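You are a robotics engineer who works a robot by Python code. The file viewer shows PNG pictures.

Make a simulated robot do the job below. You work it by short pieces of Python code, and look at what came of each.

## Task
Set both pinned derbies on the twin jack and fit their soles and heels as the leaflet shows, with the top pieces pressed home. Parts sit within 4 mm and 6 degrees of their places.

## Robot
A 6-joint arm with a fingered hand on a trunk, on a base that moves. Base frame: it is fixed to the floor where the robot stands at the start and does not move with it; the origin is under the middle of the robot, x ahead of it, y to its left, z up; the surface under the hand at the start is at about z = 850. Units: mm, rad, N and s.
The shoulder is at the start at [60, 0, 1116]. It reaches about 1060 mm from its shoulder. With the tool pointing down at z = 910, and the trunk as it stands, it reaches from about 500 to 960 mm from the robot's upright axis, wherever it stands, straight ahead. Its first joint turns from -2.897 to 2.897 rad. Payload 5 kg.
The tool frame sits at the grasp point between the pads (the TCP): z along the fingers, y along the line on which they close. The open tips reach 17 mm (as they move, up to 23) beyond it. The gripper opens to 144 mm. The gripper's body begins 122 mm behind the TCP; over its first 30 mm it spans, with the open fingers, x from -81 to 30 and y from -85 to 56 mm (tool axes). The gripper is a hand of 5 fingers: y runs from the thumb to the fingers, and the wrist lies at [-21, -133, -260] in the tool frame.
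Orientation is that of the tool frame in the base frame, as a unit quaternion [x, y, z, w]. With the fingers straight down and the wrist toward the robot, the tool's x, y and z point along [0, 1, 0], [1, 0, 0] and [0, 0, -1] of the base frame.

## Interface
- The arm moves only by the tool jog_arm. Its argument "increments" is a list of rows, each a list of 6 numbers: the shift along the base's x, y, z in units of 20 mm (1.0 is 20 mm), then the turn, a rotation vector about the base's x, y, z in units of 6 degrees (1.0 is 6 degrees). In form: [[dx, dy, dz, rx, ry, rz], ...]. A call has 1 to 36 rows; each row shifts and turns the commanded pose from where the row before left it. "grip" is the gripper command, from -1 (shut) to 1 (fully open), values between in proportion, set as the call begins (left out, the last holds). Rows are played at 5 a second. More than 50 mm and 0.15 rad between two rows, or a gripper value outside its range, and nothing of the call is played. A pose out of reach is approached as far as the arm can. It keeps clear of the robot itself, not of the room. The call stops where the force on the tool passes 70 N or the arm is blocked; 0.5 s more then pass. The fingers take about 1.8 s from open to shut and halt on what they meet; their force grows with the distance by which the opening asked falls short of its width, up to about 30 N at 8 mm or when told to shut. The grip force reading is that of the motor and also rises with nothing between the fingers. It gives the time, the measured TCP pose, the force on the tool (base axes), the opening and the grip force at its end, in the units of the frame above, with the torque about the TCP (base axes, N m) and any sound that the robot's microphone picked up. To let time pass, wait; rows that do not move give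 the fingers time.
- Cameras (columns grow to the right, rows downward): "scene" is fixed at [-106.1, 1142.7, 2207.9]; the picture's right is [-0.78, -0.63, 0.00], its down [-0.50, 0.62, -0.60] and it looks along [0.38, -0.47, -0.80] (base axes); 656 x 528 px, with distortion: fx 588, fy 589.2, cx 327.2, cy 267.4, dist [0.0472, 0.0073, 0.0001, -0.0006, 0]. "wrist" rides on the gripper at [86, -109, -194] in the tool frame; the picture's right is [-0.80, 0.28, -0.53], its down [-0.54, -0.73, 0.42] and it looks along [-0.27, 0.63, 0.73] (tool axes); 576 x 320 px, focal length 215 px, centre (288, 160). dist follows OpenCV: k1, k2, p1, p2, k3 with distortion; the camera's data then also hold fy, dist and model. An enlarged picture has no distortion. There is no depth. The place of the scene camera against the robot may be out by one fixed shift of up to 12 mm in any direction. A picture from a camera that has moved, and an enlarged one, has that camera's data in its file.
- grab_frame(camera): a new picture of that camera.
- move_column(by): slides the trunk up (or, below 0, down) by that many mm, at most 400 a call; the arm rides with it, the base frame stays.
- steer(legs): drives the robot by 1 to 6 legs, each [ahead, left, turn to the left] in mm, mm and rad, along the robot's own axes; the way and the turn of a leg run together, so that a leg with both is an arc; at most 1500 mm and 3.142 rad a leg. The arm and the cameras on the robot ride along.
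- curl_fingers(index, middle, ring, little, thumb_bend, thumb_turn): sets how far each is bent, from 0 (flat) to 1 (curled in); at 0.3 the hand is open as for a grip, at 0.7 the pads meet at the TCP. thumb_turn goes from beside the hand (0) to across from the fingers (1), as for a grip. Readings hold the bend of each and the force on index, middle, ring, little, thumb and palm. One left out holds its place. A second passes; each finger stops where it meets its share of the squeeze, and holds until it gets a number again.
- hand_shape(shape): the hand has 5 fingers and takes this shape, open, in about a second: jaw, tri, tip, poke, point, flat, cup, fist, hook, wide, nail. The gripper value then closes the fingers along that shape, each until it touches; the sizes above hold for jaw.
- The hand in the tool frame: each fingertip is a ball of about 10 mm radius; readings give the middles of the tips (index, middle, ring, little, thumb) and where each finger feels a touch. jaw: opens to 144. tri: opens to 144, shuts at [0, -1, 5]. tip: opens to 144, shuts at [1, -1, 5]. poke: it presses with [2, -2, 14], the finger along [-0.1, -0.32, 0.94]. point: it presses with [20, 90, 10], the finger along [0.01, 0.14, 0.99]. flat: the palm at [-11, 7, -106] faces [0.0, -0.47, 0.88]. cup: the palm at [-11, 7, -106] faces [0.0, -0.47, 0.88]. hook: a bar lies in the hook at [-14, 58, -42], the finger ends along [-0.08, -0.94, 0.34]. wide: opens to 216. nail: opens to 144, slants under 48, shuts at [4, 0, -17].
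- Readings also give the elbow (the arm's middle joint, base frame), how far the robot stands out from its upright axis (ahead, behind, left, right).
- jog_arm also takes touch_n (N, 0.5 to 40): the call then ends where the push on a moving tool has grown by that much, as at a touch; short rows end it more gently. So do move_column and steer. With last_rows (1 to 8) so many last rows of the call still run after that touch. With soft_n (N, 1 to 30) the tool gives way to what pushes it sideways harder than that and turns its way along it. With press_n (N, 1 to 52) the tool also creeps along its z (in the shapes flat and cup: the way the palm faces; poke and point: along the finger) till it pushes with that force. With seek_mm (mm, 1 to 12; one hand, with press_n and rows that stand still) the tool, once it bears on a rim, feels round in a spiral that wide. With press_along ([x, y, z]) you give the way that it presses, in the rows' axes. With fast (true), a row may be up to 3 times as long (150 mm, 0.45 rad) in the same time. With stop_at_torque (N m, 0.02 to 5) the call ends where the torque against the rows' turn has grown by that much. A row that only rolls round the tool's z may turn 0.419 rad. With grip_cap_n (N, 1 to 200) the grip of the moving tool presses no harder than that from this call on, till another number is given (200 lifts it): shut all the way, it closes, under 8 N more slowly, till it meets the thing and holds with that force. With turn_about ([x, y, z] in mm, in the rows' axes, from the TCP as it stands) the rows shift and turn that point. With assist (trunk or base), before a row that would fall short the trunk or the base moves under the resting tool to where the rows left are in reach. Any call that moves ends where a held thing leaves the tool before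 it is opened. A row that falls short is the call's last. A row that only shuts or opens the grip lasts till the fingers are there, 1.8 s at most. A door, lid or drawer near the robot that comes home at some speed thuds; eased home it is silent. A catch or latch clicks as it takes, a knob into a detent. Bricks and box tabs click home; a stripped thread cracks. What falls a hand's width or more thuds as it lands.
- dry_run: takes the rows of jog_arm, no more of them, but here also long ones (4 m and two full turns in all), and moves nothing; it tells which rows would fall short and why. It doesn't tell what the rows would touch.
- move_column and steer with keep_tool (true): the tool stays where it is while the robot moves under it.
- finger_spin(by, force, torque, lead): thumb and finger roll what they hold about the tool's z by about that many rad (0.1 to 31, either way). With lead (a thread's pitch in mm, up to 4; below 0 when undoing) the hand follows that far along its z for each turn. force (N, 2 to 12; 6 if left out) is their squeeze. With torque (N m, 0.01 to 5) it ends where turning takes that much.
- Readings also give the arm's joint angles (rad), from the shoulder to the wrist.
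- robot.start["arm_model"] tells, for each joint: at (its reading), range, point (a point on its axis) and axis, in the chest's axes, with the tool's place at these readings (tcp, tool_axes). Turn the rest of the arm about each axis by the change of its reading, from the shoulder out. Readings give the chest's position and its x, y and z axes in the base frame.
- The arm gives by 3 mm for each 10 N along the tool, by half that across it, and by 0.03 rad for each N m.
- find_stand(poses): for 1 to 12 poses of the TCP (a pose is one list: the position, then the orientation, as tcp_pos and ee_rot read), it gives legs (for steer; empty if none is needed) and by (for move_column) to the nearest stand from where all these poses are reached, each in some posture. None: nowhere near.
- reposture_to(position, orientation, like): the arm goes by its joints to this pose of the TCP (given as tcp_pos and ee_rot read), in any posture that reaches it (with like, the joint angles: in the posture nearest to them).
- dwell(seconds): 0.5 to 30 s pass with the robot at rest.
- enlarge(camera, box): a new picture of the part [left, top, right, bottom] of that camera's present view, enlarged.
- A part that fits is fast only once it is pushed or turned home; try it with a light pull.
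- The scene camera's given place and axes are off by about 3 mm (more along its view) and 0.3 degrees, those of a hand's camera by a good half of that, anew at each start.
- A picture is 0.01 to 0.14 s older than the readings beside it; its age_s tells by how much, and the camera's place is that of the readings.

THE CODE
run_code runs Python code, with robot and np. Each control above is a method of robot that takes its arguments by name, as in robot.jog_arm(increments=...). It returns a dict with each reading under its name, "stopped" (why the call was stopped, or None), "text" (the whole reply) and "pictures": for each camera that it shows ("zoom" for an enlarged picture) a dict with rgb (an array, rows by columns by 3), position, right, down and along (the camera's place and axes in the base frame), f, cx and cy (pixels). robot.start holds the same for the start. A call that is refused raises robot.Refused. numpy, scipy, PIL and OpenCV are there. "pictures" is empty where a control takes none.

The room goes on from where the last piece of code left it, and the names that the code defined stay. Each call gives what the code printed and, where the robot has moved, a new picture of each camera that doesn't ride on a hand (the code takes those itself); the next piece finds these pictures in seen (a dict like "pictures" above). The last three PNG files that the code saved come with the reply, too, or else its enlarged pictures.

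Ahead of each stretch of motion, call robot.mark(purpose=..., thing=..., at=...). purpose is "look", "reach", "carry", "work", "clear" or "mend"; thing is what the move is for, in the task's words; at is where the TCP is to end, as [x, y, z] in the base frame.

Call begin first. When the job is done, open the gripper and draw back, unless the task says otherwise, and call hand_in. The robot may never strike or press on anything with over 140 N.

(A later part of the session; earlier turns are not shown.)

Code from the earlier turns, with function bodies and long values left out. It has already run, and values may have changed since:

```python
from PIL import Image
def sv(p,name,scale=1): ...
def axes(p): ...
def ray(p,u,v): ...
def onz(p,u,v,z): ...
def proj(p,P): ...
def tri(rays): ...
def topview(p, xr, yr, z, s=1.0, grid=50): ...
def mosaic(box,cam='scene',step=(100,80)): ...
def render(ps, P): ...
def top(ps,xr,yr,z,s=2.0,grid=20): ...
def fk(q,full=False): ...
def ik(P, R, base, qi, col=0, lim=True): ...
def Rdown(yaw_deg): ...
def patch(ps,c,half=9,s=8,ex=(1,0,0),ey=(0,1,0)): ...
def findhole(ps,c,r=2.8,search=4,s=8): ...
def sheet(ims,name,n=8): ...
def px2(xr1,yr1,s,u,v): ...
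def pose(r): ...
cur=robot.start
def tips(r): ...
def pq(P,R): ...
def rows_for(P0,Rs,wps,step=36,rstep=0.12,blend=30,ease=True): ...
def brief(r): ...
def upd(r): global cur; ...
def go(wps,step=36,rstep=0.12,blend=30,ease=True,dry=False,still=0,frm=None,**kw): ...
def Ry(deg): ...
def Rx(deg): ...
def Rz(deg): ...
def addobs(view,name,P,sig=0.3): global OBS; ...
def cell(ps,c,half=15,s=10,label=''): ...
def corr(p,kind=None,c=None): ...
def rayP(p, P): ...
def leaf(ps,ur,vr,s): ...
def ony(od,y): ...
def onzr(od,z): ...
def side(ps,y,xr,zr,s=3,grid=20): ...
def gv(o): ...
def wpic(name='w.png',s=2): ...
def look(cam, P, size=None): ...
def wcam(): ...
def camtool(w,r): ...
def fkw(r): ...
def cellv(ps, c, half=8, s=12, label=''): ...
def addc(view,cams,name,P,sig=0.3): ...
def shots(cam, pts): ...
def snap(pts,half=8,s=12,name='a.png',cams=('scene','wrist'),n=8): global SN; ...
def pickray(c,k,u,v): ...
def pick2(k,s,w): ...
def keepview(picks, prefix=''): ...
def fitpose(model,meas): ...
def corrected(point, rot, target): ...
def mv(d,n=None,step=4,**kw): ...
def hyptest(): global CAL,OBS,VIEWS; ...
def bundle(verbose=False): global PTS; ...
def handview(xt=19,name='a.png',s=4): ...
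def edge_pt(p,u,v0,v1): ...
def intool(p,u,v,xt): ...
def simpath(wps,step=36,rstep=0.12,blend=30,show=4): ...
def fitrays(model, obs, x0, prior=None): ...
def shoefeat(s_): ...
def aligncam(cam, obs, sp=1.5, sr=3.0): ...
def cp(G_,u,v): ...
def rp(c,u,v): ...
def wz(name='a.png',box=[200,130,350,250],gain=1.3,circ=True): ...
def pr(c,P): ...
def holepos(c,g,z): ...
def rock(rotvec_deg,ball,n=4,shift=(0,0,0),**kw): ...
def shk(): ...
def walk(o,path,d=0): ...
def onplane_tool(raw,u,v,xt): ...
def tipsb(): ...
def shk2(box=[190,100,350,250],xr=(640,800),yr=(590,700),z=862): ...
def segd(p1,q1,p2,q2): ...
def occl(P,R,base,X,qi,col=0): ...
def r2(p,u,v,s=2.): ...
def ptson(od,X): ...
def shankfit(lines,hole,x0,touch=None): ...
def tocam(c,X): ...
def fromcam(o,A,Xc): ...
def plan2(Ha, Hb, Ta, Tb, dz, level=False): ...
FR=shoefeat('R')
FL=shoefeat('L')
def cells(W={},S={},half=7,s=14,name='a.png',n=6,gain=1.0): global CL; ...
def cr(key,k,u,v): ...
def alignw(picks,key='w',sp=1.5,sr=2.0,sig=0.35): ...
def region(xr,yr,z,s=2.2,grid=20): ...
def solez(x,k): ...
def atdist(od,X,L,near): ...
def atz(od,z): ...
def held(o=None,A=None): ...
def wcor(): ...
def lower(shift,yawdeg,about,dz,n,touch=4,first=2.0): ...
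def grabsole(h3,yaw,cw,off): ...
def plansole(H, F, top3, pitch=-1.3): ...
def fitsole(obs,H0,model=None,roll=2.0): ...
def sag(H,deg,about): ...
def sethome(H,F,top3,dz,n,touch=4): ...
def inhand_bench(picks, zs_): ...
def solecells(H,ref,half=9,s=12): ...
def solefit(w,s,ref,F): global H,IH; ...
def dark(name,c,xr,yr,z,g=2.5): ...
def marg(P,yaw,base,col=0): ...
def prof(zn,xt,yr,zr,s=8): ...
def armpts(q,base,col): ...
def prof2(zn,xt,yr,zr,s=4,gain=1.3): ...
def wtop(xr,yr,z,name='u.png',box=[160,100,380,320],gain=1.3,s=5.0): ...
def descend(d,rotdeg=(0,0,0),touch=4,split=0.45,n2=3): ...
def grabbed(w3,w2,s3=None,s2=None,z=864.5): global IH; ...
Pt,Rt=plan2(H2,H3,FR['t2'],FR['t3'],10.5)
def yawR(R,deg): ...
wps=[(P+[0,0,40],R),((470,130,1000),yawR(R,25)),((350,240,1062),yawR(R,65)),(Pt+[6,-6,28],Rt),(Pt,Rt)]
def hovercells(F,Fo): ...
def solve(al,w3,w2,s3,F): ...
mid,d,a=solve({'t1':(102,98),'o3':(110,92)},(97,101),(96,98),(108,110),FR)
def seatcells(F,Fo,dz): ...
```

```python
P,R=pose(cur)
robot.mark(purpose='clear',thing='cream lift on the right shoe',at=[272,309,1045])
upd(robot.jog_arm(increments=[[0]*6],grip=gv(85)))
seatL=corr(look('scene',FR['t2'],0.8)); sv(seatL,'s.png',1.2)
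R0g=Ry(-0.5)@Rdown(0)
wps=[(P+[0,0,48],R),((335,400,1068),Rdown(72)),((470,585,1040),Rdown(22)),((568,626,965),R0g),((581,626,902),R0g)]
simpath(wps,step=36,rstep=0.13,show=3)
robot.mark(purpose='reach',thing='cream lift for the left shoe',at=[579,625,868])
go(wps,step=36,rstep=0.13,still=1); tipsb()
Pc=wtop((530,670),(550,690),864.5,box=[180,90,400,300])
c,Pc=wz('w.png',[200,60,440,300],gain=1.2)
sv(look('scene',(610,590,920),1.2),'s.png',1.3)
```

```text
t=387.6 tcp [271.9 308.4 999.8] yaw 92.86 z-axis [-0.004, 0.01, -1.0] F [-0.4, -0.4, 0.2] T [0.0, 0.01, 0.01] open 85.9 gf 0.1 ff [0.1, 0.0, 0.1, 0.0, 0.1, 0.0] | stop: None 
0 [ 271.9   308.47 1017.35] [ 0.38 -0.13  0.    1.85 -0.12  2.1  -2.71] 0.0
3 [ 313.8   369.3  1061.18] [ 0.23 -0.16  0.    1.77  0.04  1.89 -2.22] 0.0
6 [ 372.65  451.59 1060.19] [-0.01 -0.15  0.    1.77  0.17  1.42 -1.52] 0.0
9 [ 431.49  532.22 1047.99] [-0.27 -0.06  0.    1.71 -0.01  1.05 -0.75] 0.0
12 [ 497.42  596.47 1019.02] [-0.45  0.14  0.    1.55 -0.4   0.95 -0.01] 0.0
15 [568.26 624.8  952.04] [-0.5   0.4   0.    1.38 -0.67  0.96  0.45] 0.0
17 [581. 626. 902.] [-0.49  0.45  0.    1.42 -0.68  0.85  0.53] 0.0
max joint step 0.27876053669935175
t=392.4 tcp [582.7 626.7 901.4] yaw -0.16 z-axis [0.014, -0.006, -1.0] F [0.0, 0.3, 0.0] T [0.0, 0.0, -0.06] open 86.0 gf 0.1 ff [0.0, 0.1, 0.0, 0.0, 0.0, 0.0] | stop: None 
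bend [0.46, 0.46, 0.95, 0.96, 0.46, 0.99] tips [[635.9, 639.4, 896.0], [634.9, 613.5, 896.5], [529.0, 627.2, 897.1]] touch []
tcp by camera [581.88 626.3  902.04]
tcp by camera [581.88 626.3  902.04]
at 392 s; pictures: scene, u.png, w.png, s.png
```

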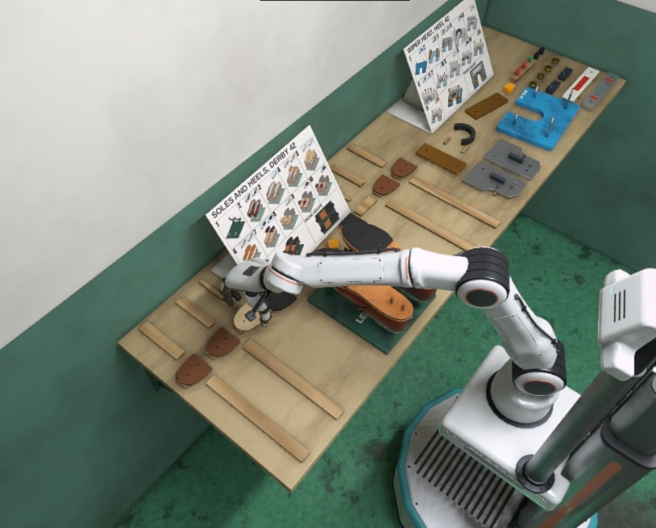

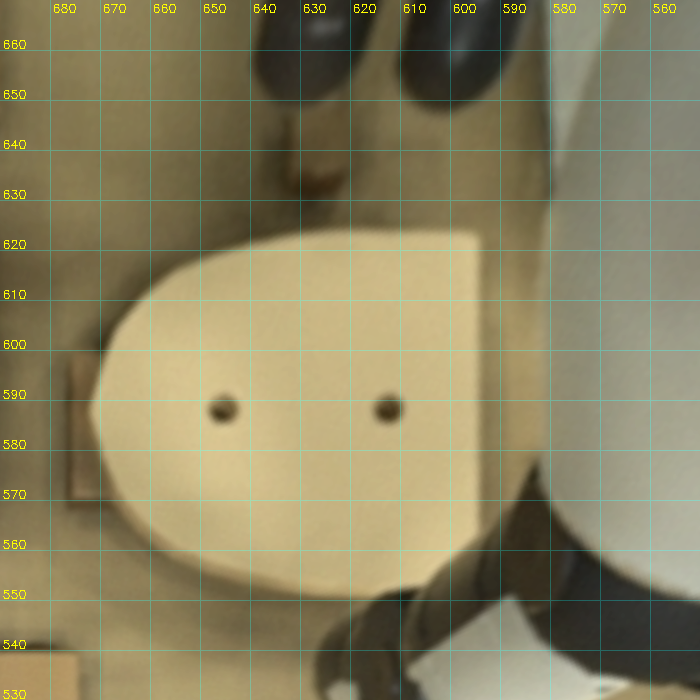

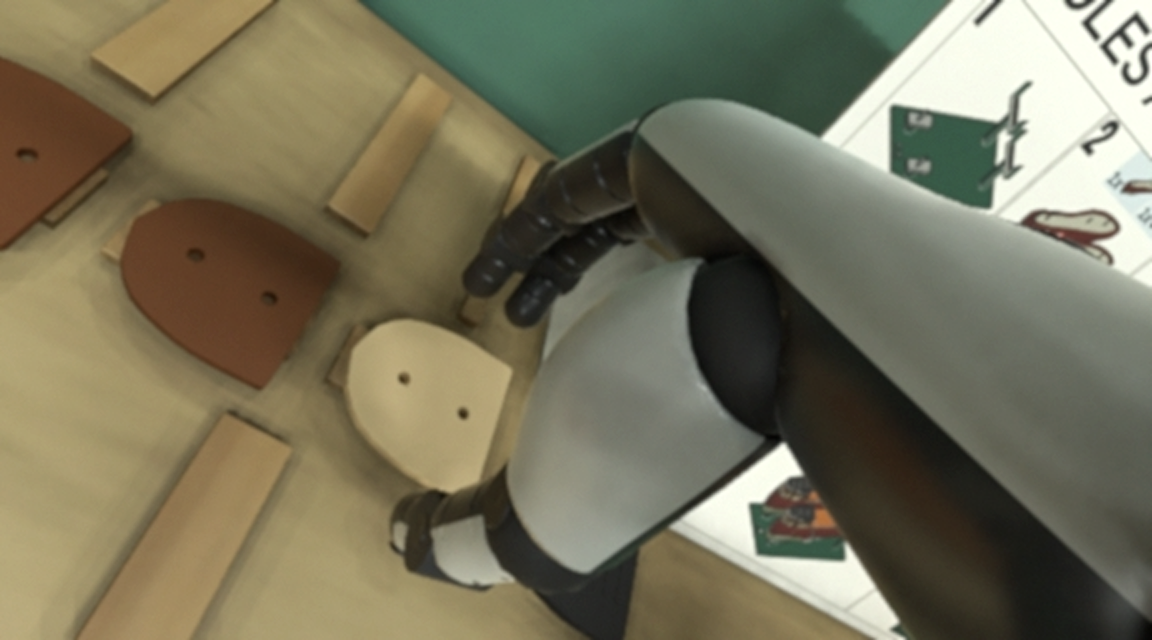

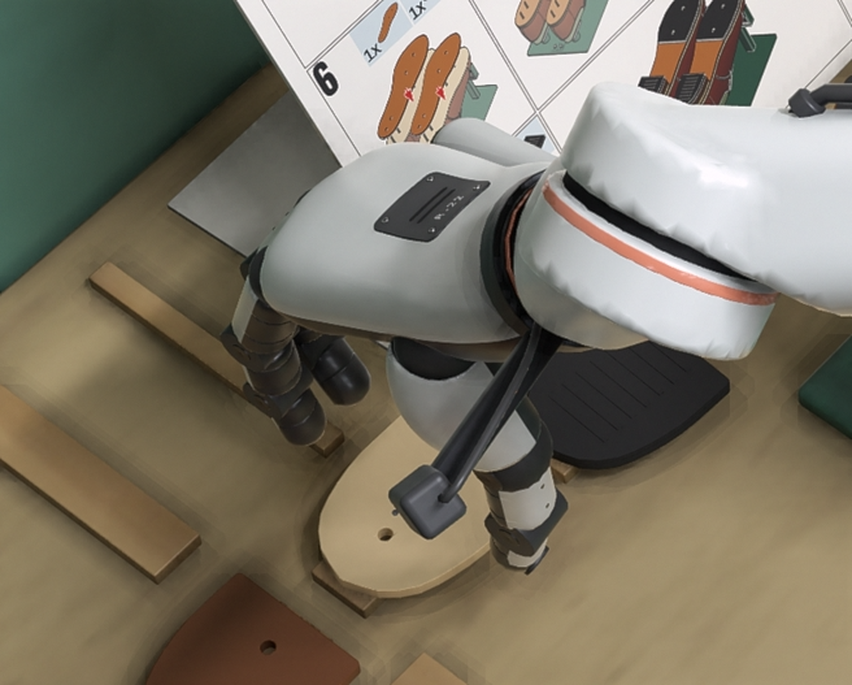

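```python
LF0=corr(look('scene',(756,580,1130),0.6))
rows=[[0,-0.7/20,-8/20,0,0.15/6,0]]*2+[[0,0,-7.5/20,0,0,0],[0,0,-6.5/20,0,0,0],[-1.7/20,0,-2/20,0,0,0],[-1.7/20,0,-1.6/20,0,0,0]]
upd(robot.jog_arm(increments=rows,touch_n=3)); tipsb()
Pc=wtop((530,670),(550,690),864.5,box=[180,90,400,300])
LF1=corr(look('scene',(756,580,1130),0.6))
print('leaflet picture change',np.abs(LF0['rgb'].astype(float)-LF1['rgb']).mean())
Image.fromarray(np.hstack([LF0['rgb'],LF1['rgb']])).save('t.png')
```

```text
t=394.5 tcp [578.7 624.9 868.2] yaw -0.32 z-axis [0.006, -0.003, -1.0] F [0.7, 0.1, 1.4] T [-0.01, 0.02, 0.04] open 86.3 gf 0.0 ff [0.0, 0.1, 0.0, 0.1, 0.4, 0.1] | stop: None 
bend [0.46, 0.47, 0.95, 0.96, 0.46, 0.99] tips [[631.9, 637.5, 862.4], [630.8, 612.7, 864.5], [524.9, 625.6, 864.4]] touch [('t', [517.9, 631.0, 851.0], [5.8, -60.9, 16.8])]
tcp by camera [578.2  626.04 868.66]
leaflet picture change 1.1856285000231406
at 394 s; pictures: scene, u.png, t.png
```

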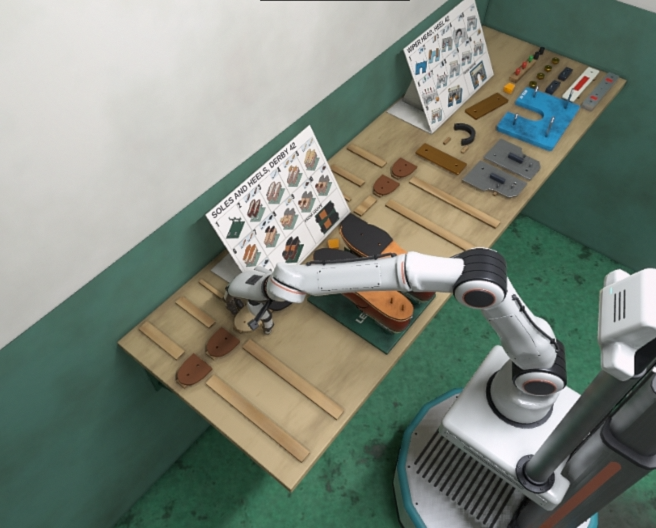

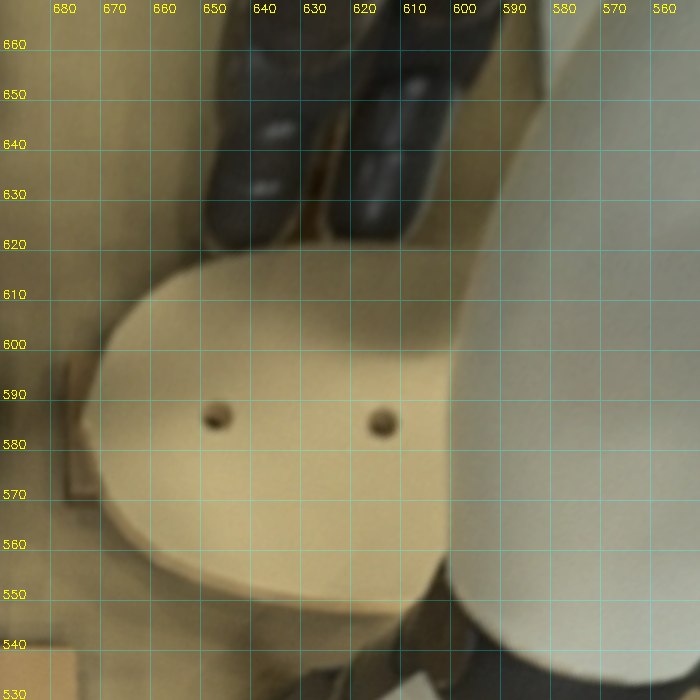

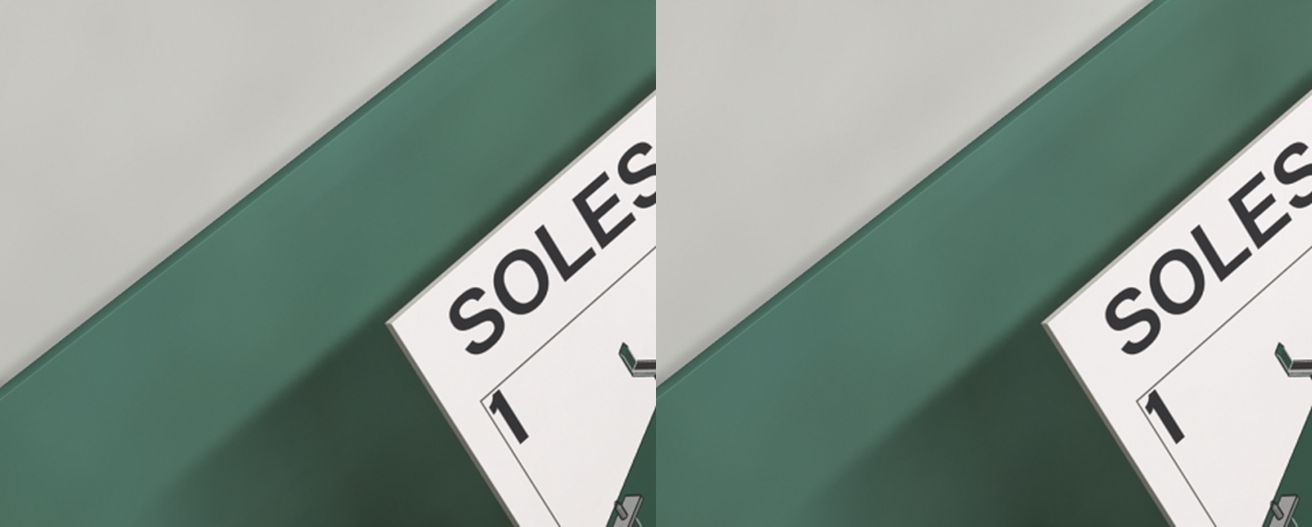

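```python
upd(robot.jog_arm(increments=[[2.5/20,0,0.2/20,0,0,0]]+[[0]*6]*3,grip=gv(48),grip_cap_n=15)); tipsb()
def pickcells(x,y2,y3,z=864.5,x3=None):
    cells(W={'h3':(x3 or x,y3,z),'h2':(x,y2,z)},S={'h3':(x3 or x,y3,z),'h2':(x,y2,z)},gain=0.8)
    return wz('w.png',[200,110,360,300],gain=1.2)
c,Pc=pickcells(578,613,646,x3=580)
```

```text
t=395.8 tcp [580.7 625.3 869.1] yaw -0.32 z-axis [0.006, -0.003, -1.0] F [-0.1, 0.1, 0.4] T [-0.02, 0.04, 0.01] open 63.1 gf 14.8 ff [6.8, 7.2, 0.0, 0.0, 13.7, 0.0] | stop: None 
bend [0.53, 0.53, 0.98, 0.99, 0.53, 1.0] tips [[620.8, 637.1, 864.6], [621.4, 613.3, 864.5], [535.1, 624.9, 864.9]] touch [('i', [614.3, 637.0, 864.7], [11.9, 33.5, 4.6]), ('m', [613.4, 613.4, 864.5], [-11.7, 32.7, 4.8]), ('t', [544.8, 624.7, 864.9], [-0.8, -35.9, 4.0])]
tcp by camera [579.3  626.24 867.76]
at 396 s; pictures: scene, a.png, w.png
```

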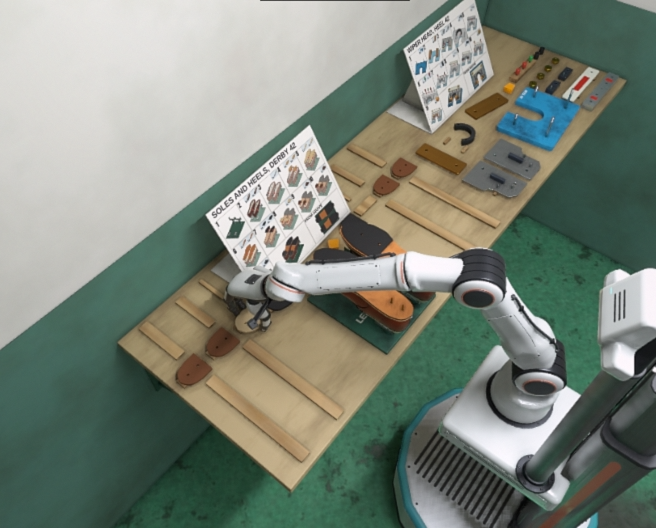

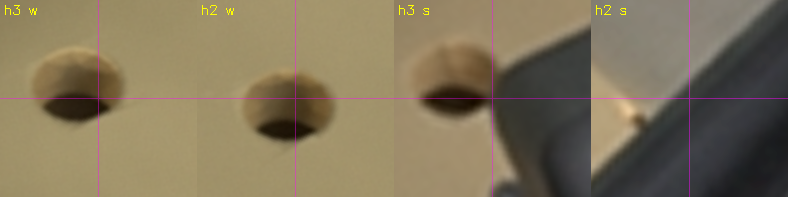

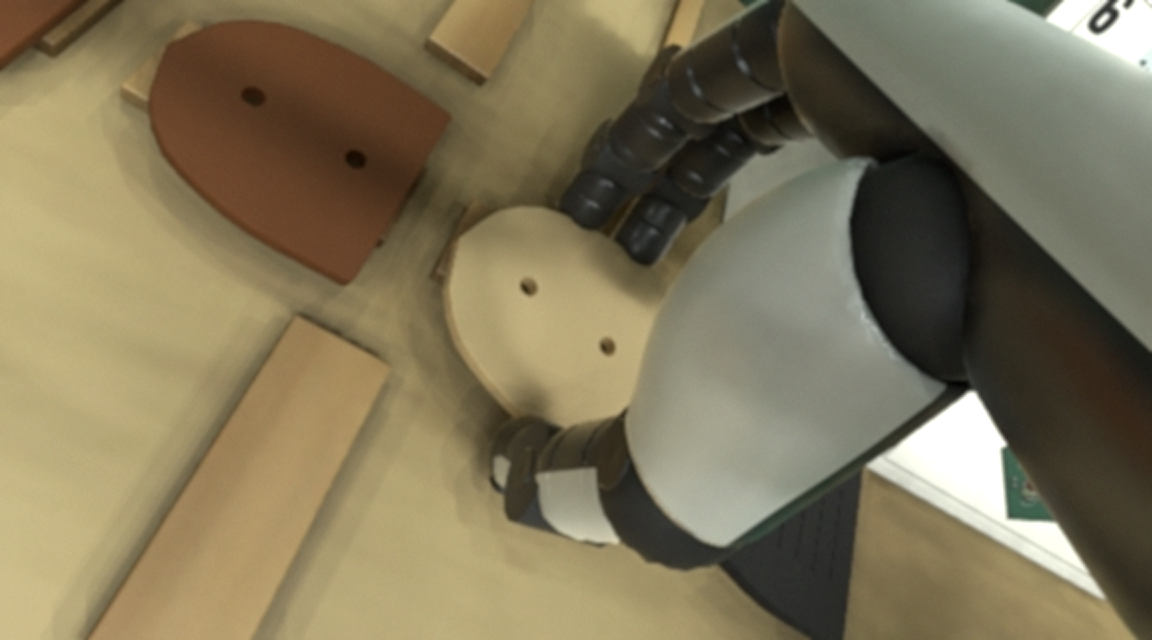

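```python
H3,H2=grabbed((78,85),(92,106),(62,78),None,z=864.0)
P,R=pose(cur)
Pt,Rt=plan2(H2,H3,FL['t2'],FL['t3'],9.5); Pt=Pt+[-1,-0.5,0]; print(Pt,np.degrees(np.arctan2(Rt[1,1],Rt[0,1])))
wps=[(P+[-3,0,40],R),((480,605,1020),yawR(R,22)),((350,510,1064),yawR(R,62)),(Pt+[6,6,28],Rt),(Pt,Rt)]
robot.mark(purpose='carry',thing='cream lift for the left shoe',at=[float(x) for x in (Pt-[0,0,27]).round(1)])
go(wps,step=34,rstep=0.12,still=2); tipsb()
hovercells(FL,FR)
```

```text
tri (array([591.08, 641.11, 848.26]), [0.18, 0.18])
[581.97 646.49 864.  ] [578.04 613.55 864.  ] 33.179378925846194
[ 264.44  428.6  1027.03] 95.96879437479373
t=400.7 tcp [ 264.7  428.  1025.8] yaw 95.85 z-axis [0.002, 0.002, -1.0] F [-0.7, 0.2, -1.0] T [-0.01, 0.0, 0.03] open 61.9 gf 15.2 ff [6.3, 8.1, 0.0, 0.0, 14.2, 0.0] | stop: None 
bend [0.53, 0.53, 1.0, 1.0, 0.53, 1.0] tips [[248.7, 466.6, 1021.2], [271.6, 470.2, 1020.0], [269.9, 382.7, 1021.8]] touch [('i', [250.0, 459.9, 1020.4], [11.4, 33.2, 5.4]), ('m', [273.1, 462.0, 1020.1], [-11.8, 33.0, 5.8]), ('t', [270.3, 392.4, 1021.4], [-1.9, -36.0, 4.3])]
{'h3': array([ 243.6 ,  428.47, 1022.93]), 'h2': array([ 276.77,  428.15, 1022.88])}
at 401 s; pictures: scene, a.png, w.png, s.png
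```

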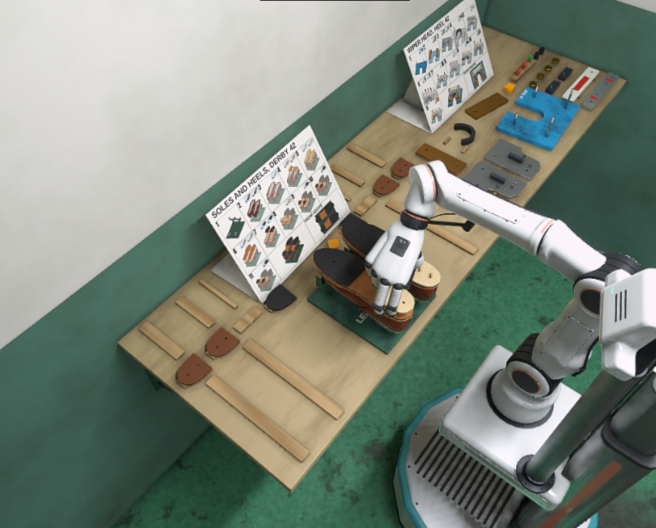

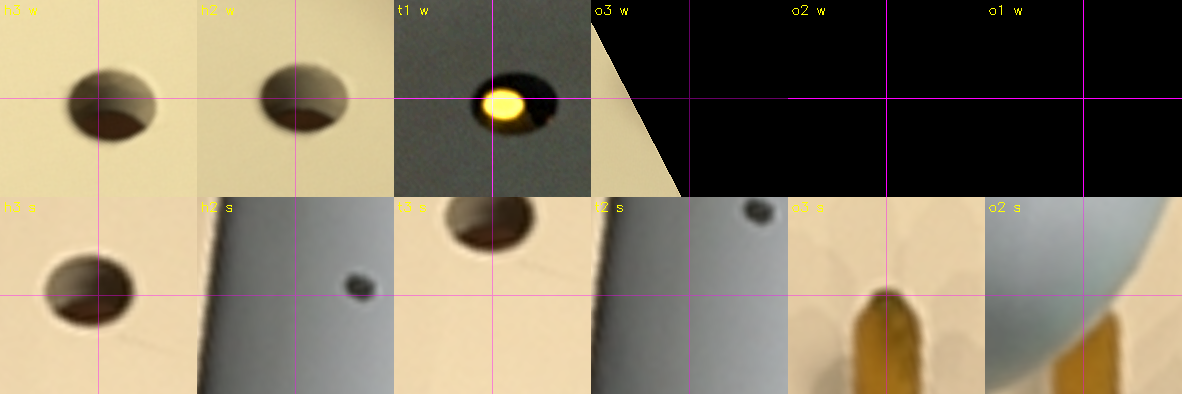

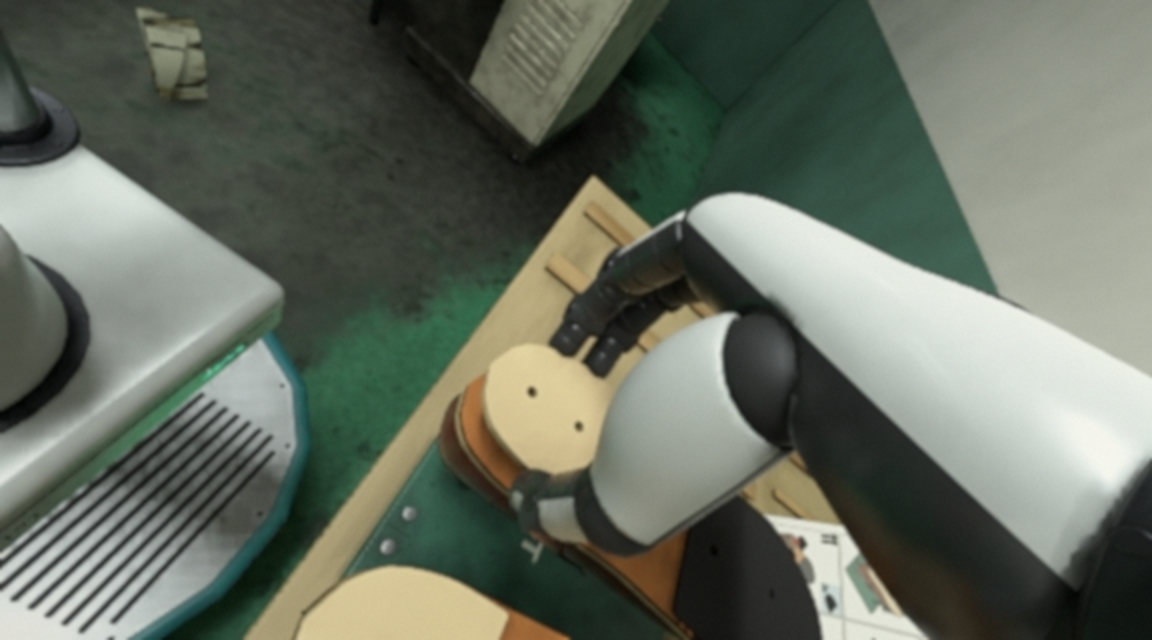

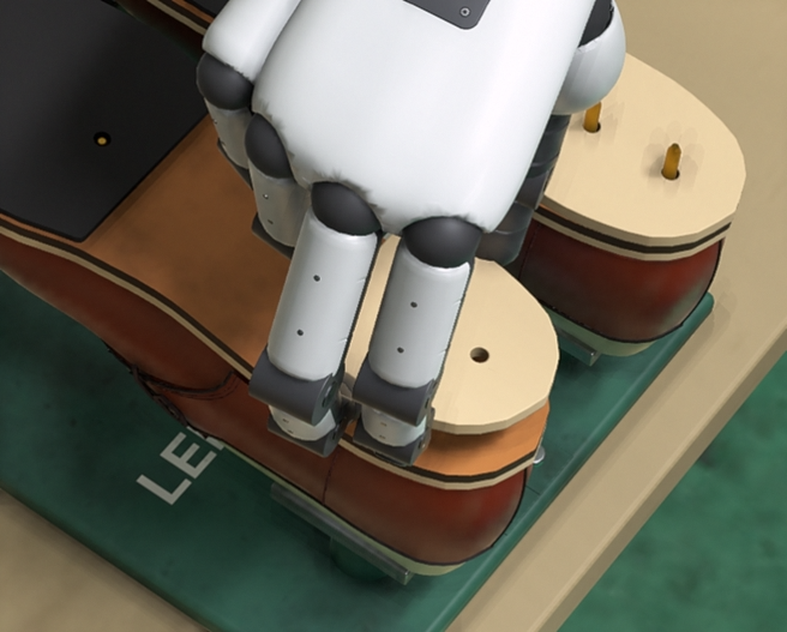

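```python
mid,d,a=solve({'t1':(109,104)},(112,105),(107,98),(90,93),FL)
```

```text
align [-0.1   0.67  0.26  0.31 -0.06  0.27] res [0.04]
inhand {'h3': array([ 243.48,  429.21, 1023.22]), 'h2': array([ 276.66,  428.9 , 1023.17])}
tri [ 244.24  428.39 1023.02] [0.03, 0.03]
h3 [ 244.24  428.39 1023.02] h2 [ 277.3   428.65 1022.97] len 33.063443709996065 need shift [  0.06  -0.62 -10.57] yaw -0.9833337946421893
at 401 s; pictures: none, as the robot has not moved
```

```python
lower((d[0],d[1]),a,mid,27.5,6,touch=4,first=3.0); tipsb()
seatcells(FL,FR,0)
```

```text
t=402.5 tcp [262.9 426.4 999.6] yaw 95.16 z-axis [0.002, 0.004, -1.0] F [1.6, 1.3, -0.3] T [0.01, -0.04, 0.02] open 61.9 gf 15.0 ff [6.7, 7.8, 0.1, 0.1, 13.9, 0.0] | stop: None 
bend [0.53, 0.53, 1.0, 1.0, 0.53, 1.0] tips [[247.4, 465.2, 995.0], [270.4, 468.6, 993.9], [266.8, 382.5, 995.3]] touch [('i', [247.7, 458.1, 995.3], [12.3, 32.9, 4.4]), ('m', [273.1, 461.1, 993.9], [-13.3, 33.6, 5.9]), ('t', [267.8, 390.0, 994.5], [-1.6, -36.7, 5.0])]
{'h3': array([242.62, 427.08, 995.53]), 'h2': array([275.79, 426.36, 995.48])}
tcp by camera [263.46 426.71 999.61]
at 402 s; pictures: scene, a.png, s.png, w.png
```

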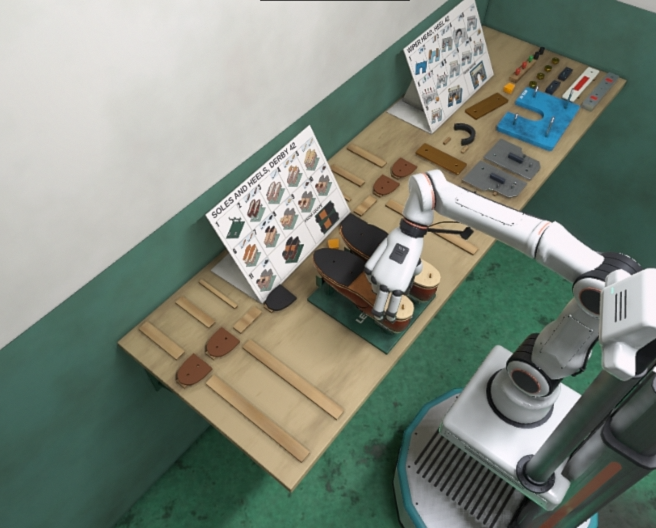

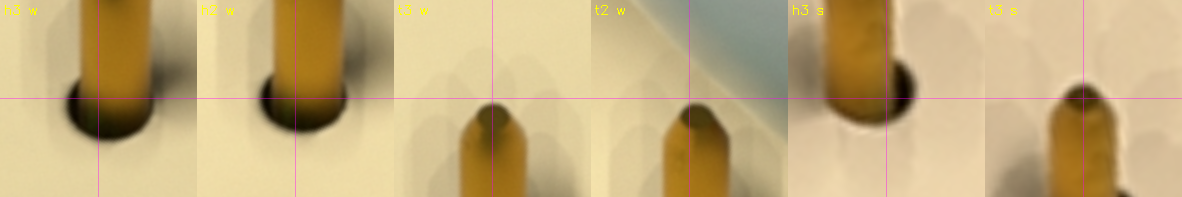

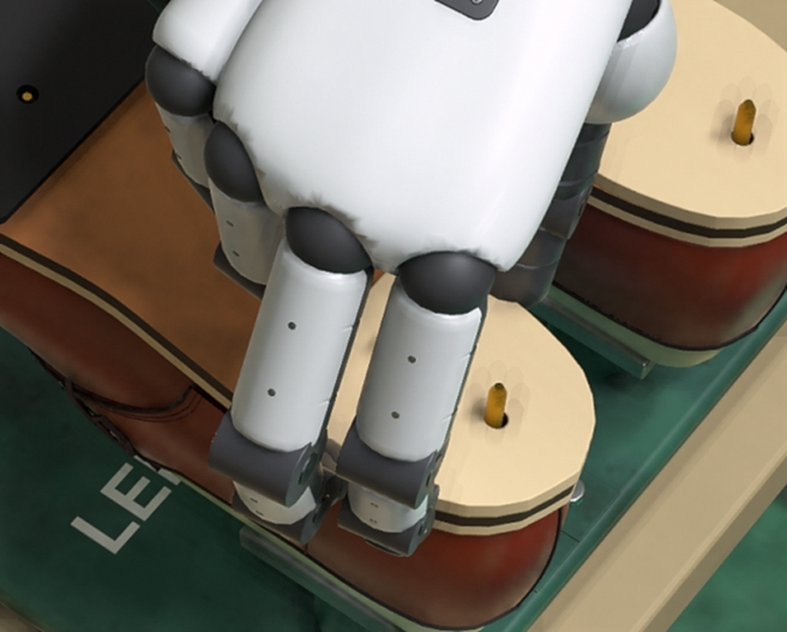

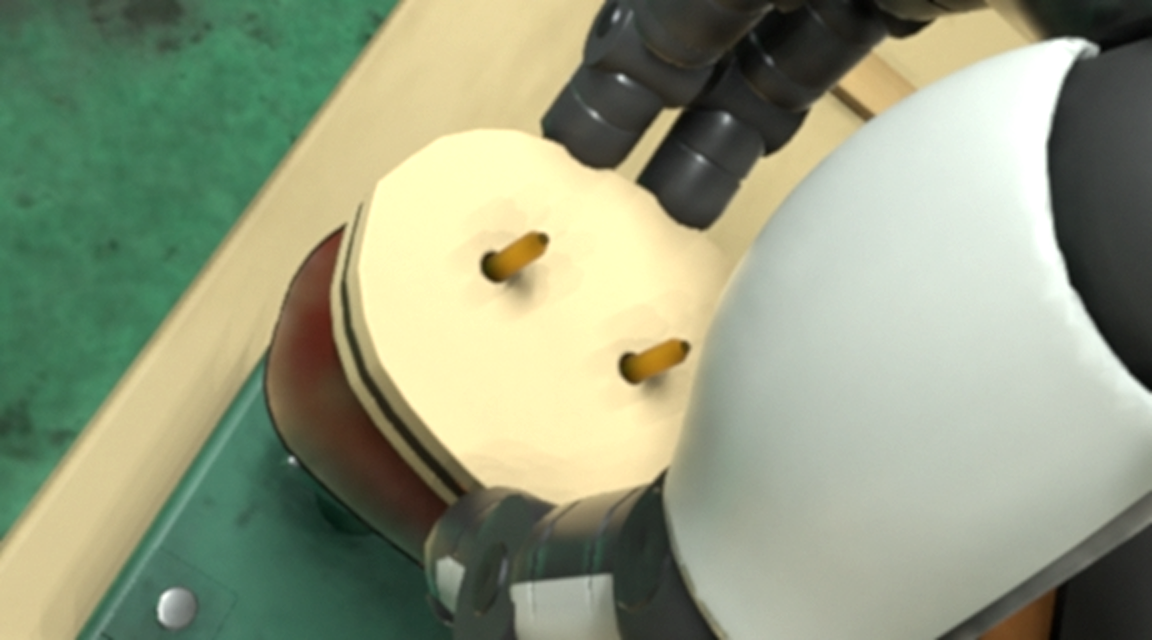

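```python
def release(thing,o=85,up=45):
    P,R=pose(cur)
    robot.mark(purpose='clear',thing=thing,at=[float(P[0]),float(P[1]),float(P[2]+up)])
    upd(robot.jog_arm(increments=[[0]*6],grip=gv(o))); return pose(cur)
P,R=release('cream lift on the left shoe')
wps=[(P+[0,0,48],R),((330,520,1060),Rdown(70)),((470,665,1010),Rdown(20)),((575,718,945),R0g),((586,720,900),R0g)]
robot.mark(purpose='reach',thing='first brown lift for the left shoe',at=[586,720,868])
go(wps,step=36,rstep=0.12,still=1); tipsb()
Pc=wtop((520,680),(670,890),864.5,box=[130,60,370,320],s=4.5)
sv(look('scene',FL['t2']-[0,50,0],1.0),'s.png',1.2)
```

```text
t=404.2 tcp [262.9 426.3 999.9] yaw 95.16 z-axis [0.002, 0.004, -1.0] F [0.4, -0.1, -0.1] T [0.01, 0.03, 0.0] open 85.2 gf 0.0 ff [0.1, 0.0, 0.0, 0.1, 0.0, 0.0] | stop: None 
t=408.8 tcp [588.  721.3 897.8] yaw 0.00 z-axis [0.011, -0.003, -1.0] F [-0.1, 0.3, 0.3] T [-0.03, 0.03, 0.02] open 85.4 gf 0.2 ff [0.0, 0.0, 0.0, 0.0, 0.0, 0.1] | stop: None 
bend [0.46, 0.46, 0.95, 0.96, 0.46, 1.0] tips [[639.7, 733.3, 891.4], [640.1, 709.2, 892.1], [533.6, 721.6, 893.4]] touch []
tcp by camera [588.48 722.35 899.48]
at 409 s; pictures: scene, u.png, s.png
```

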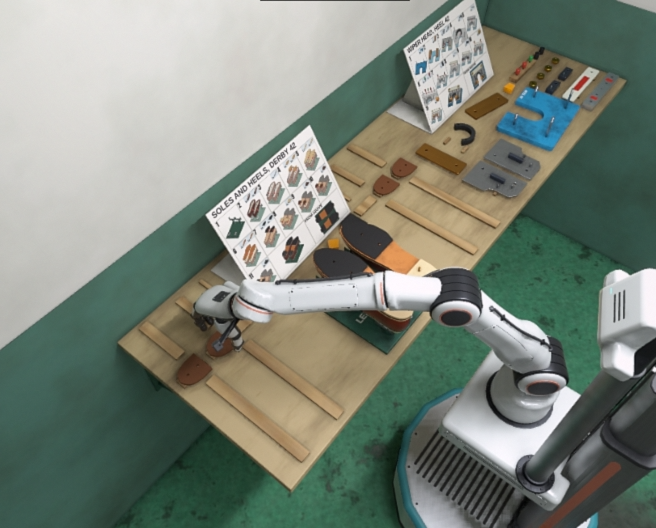

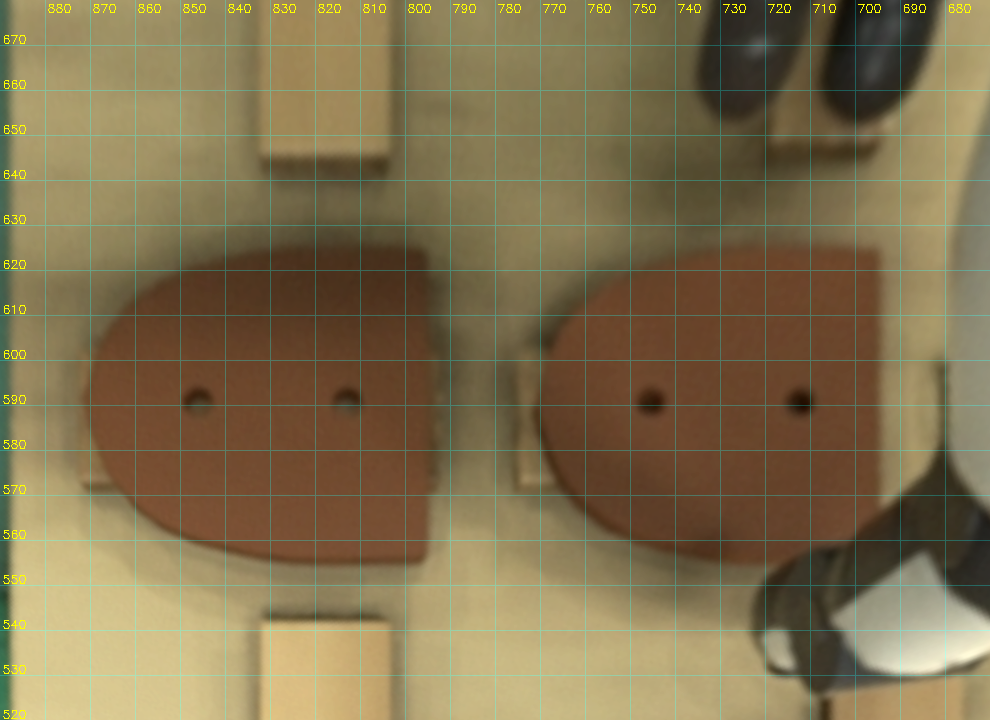

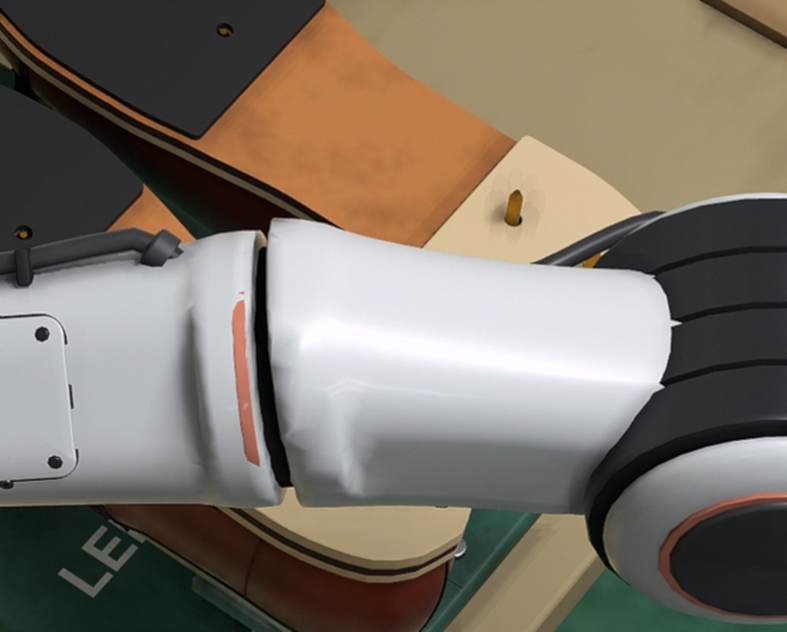

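```python
descend((0.8,-2.3,-30.3),(0,0.1,0)); tipsb()
upd(robot.jog_arm(increments=[[0]*6]*4,grip=gv(47),grip_cap_n=15)); tipsb()
c,Pc=pickcells(588,712.5,745.5,x3=589.5)
```

```text
t=411.0 tcp [587.1 718.7 867.4] yaw 0.00 z-axis [0.011, -0.003, -1.0] F [-0.8, 0.0, -0.1] T [-0.02, -0.03, 0.01] open 85.4 gf 0.0 ff [0.0, 0.1, 0.0, 0.1, 0.0, 0.0] | stop: None 
bend [0.46, 0.46, 0.95, 0.96, 0.46, 1.0] tips [[638.8, 730.7, 861.0], [639.2, 706.6, 861.7], [532.7, 719.0, 863.0]] touch []
t=412.8 tcp [587.2 718.9 867.6] yaw 0.00 z-axis [0.011, -0.003, -1.0] F [-0.6, -0.2, -0.1] T [0.01, 0.03, -0.01] open 60.1 gf 14.8 ff [6.8, 7.5, 0.0, 0.0, 14.2, 0.1] | stop: None 
bend [0.54, 0.53, 1.0, 1.0, 0.52, 1.0] tips [[626.9, 730.9, 861.8], [627.0, 706.7, 862.5], [543.2, 719.4, 862.9]] touch [('i', [619.0, 730.8, 861.7], [11.9, 31.7, 6.2]), ('m', [620.0, 706.8, 862.2], [-12.1, 32.7, 5.8]), ('t', [551.4, 718.4, 862.3], [-0.5, -35.9, 4.9])]
tcp by camera [587.28 721.55 869.08]
at 413 s; pictures: scene, a.png, w.png
```

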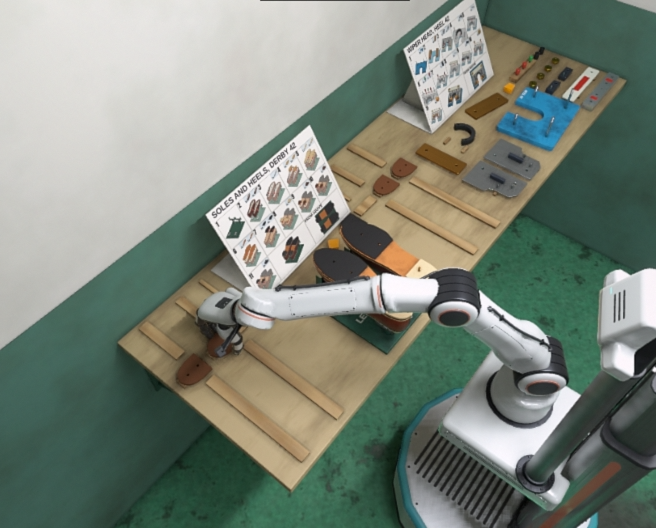

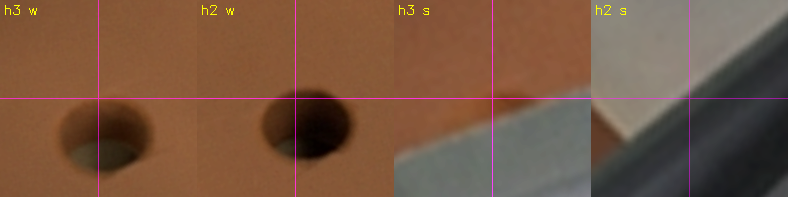

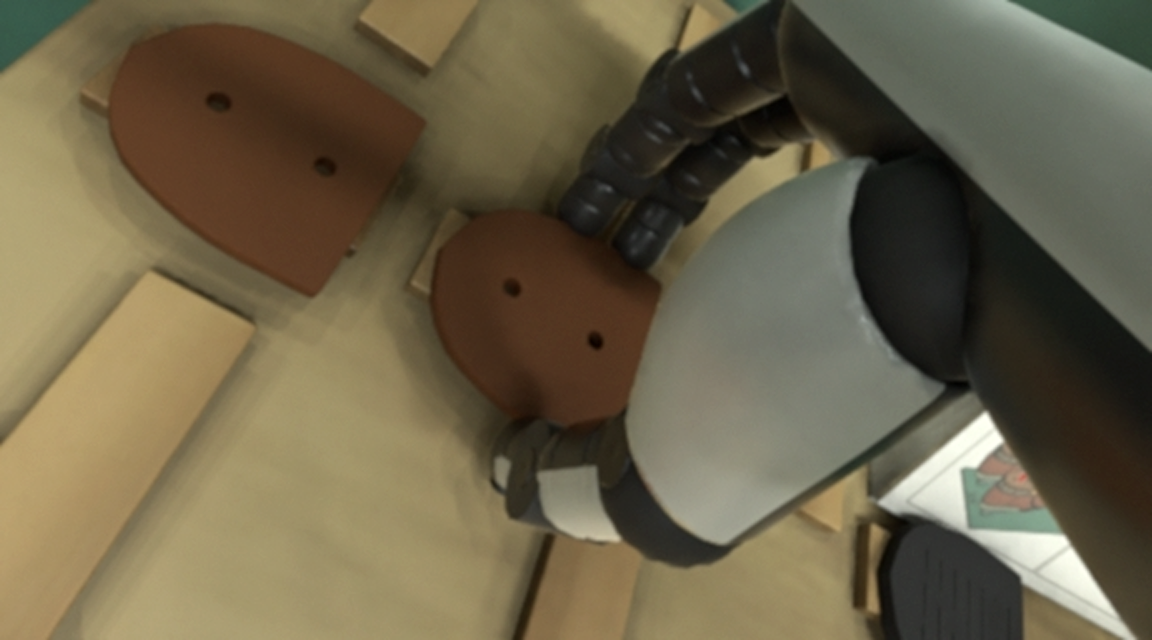

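```python
H3,H2=grabbed((105,136),(111,124),z=864.8)
P,R=pose(cur)
def planlift(F,dz=9.5,bias=(-0.5,-0.5,0)):
    P,R=pose(cur); c_=CL['cam']['w'][0]
    Pt,Rt=plan2(H2,H3,F['t2'],F['t3'],dz); return Pt+np.array(bias),Rt
Pt,Rt=planlift(FL,bias=(-0.3,0.5,0.5)); print(Pt,np.degrees(np.arctan2(Rt[1,1],Rt[0,1])))
wps=[(P+[0,0,38],R),((470,660,1010),yawR(R,22)),((340,520,1062),yawR(R,65)),(Pt+[6,6,28],Rt),(Pt,Rt)]
robot.mark(purpose='carry',thing='first brown lift for the left shoe',at=[float(x) for x in (Pt-[0,0,22]).round(1)])
go(wps,step=34,rstep=0.12,still=2); tipsb()
hovercells(FL,FR)
```

```text
[586.27 746.68 864.8 ] [585.48 713.42 864.8 ] 33.27323361345747
[ 271.65  429.88 1025.23] 90.83277021001253
t=417.5 tcp [ 272.1  429.6 1027.4] yaw 90.57 z-axis [-0.004, 0.012, -1.0] F [0.6, 0.1, -1.4] T [-0.02, 0.01, -0.02] open 59.5 gf 15.6 ff [6.2, 7.5, 0.0, 0.0, 13.9, 0.0] | stop: None 
bend [0.54, 0.53, 1.0, 1.0, 0.53, 1.0] tips [[258.5, 468.3, 1021.9], [284.2, 470.8, 1022.2], [273.7, 385.9, 1022.6]] touch [('i', [261.1, 462.0, 1021.8], [10.7, 32.4, 6.0]), ('m', [283.4, 461.5, 1021.6], [-11.6, 31.7, 6.1]), ('t', [274.2, 393.4, 1023.3], [-1.8, -36.3, 3.7])]
{'h3': array([ 246.36,  428.05, 1023.93]), 'h2': array([ 279.63,  427.71, 1023.68])}
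at 418 s; pictures: scene, a.png, w.png, s.png
```

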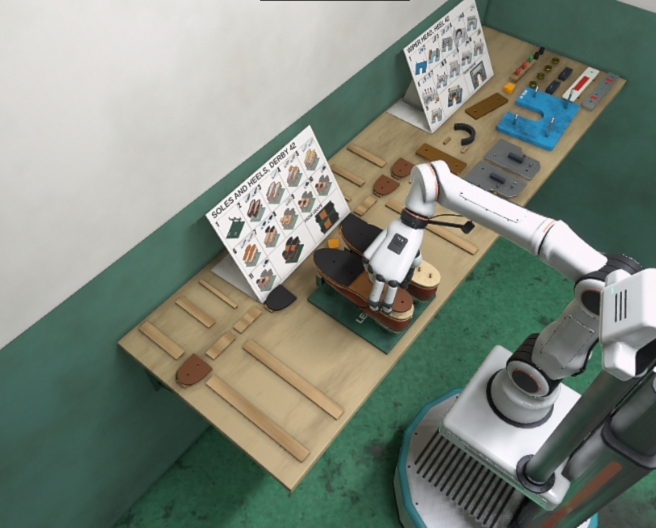

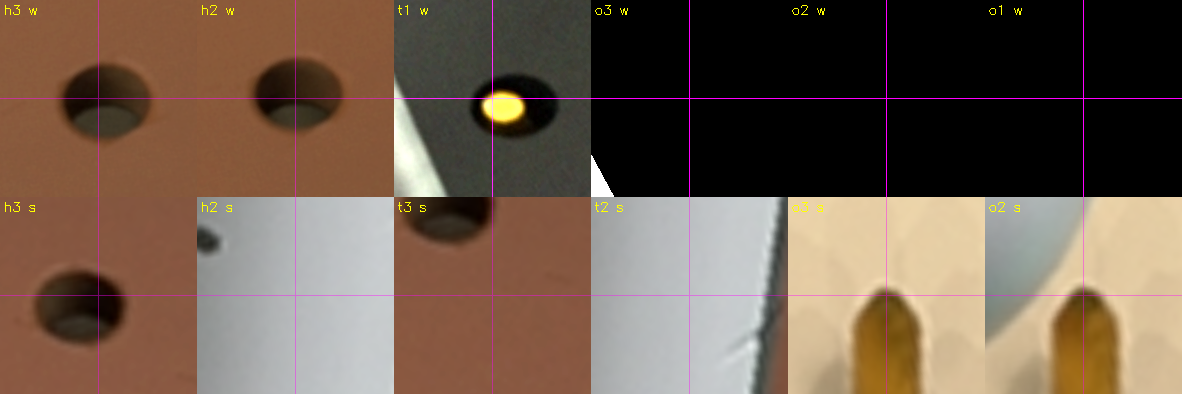

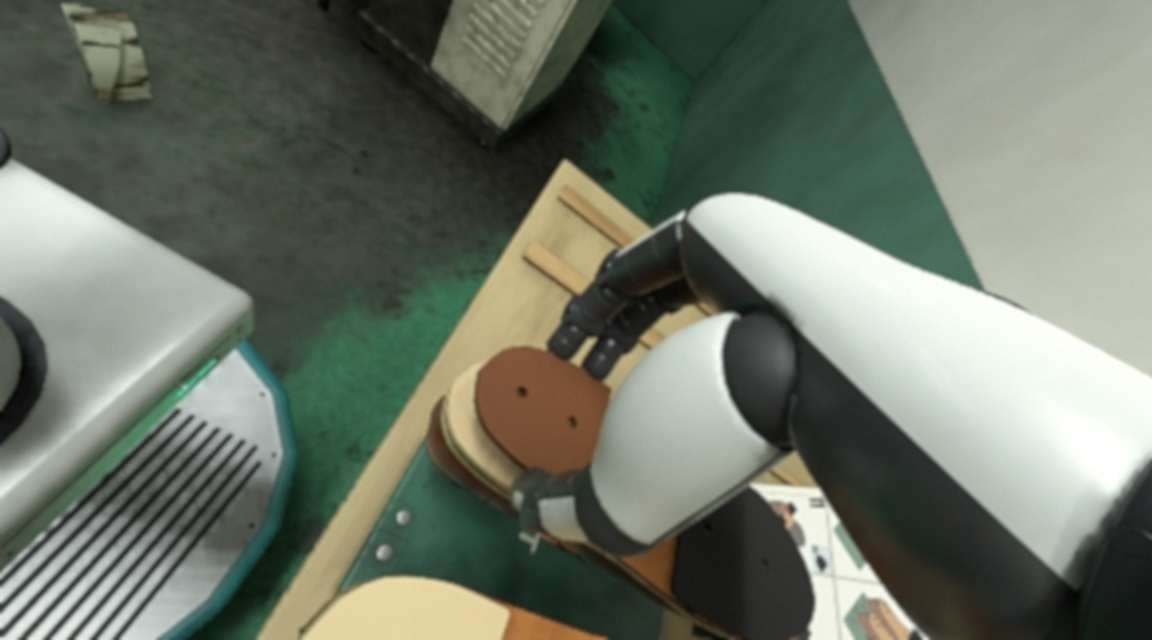

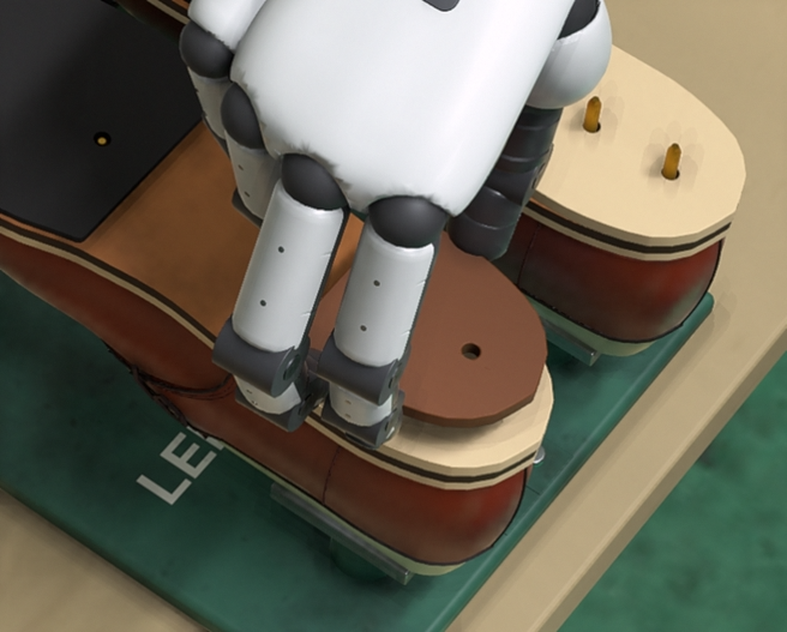

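```python
mid,d,a=solve({'t1':(109,107)},(107,101),(101,94),(81,110),FL)
if np.hypot(*d[:2])<4 and abs(a)<3:
    lower((d[0],d[1]),a,mid,mid[2]-1001.0,5,touch=4,first=2.5); tipsb()
    seatcells(FL,FR,0)
```

```text
align [ 0.02  0.72  0.39  0.35 -0.16  0.27] res [0.04]
inhand {'h3': array([ 246.39,  428.85, 1024.36]), 'h2': array([ 279.66,  428.52, 1024.12])}
tri [ 247.22  429.03 1023.14] [0.02, 0.02]
h3 [ 247.22  429.03 1023.14] h2 [ 280.63  429.35 1022.89] len 33.413949781757616 need shift [ -3.1   -1.29 -10.59] yaw -1.0799684689173996
t=419.0 tcp [ 268.1  428.2 1004.8] yaw 89.77 z-axis [-0.002, 0.012, -1.0] F [-0.4, -0.2, 2.8] T [-0.04, -0.01, 0.0] open 59.9 gf 15.5 ff [6.9, 7.4, 0.0, 0.0, 14.7, 0.0] | stop: None 
bend [0.54, 0.53, 1.0, 1.0, 0.53, 1.0] tips [[255.0, 467.1, 999.3], [280.8, 469.2, 999.7], [269.1, 384.5, 1000.0]] touch [('i', [257.0, 459.1, 1000.5], [11.2, 30.8, 4.7]), ('m', [279.6, 460.3, 999.4], [-11.4, 32.1, 5.8]), ('t', [269.1, 391.9, 999.7], [-1.2, -36.4, 4.7])]
{'h3': array([ 244.3 ,  427.45, 1002.85]), 'h2': array([ 277.55,  426.47, 1002.62])}
tcp by camera [ 269.65  428.67 1007.24]
at 419 s; pictures: scene, a.png, s.png, w.png
```

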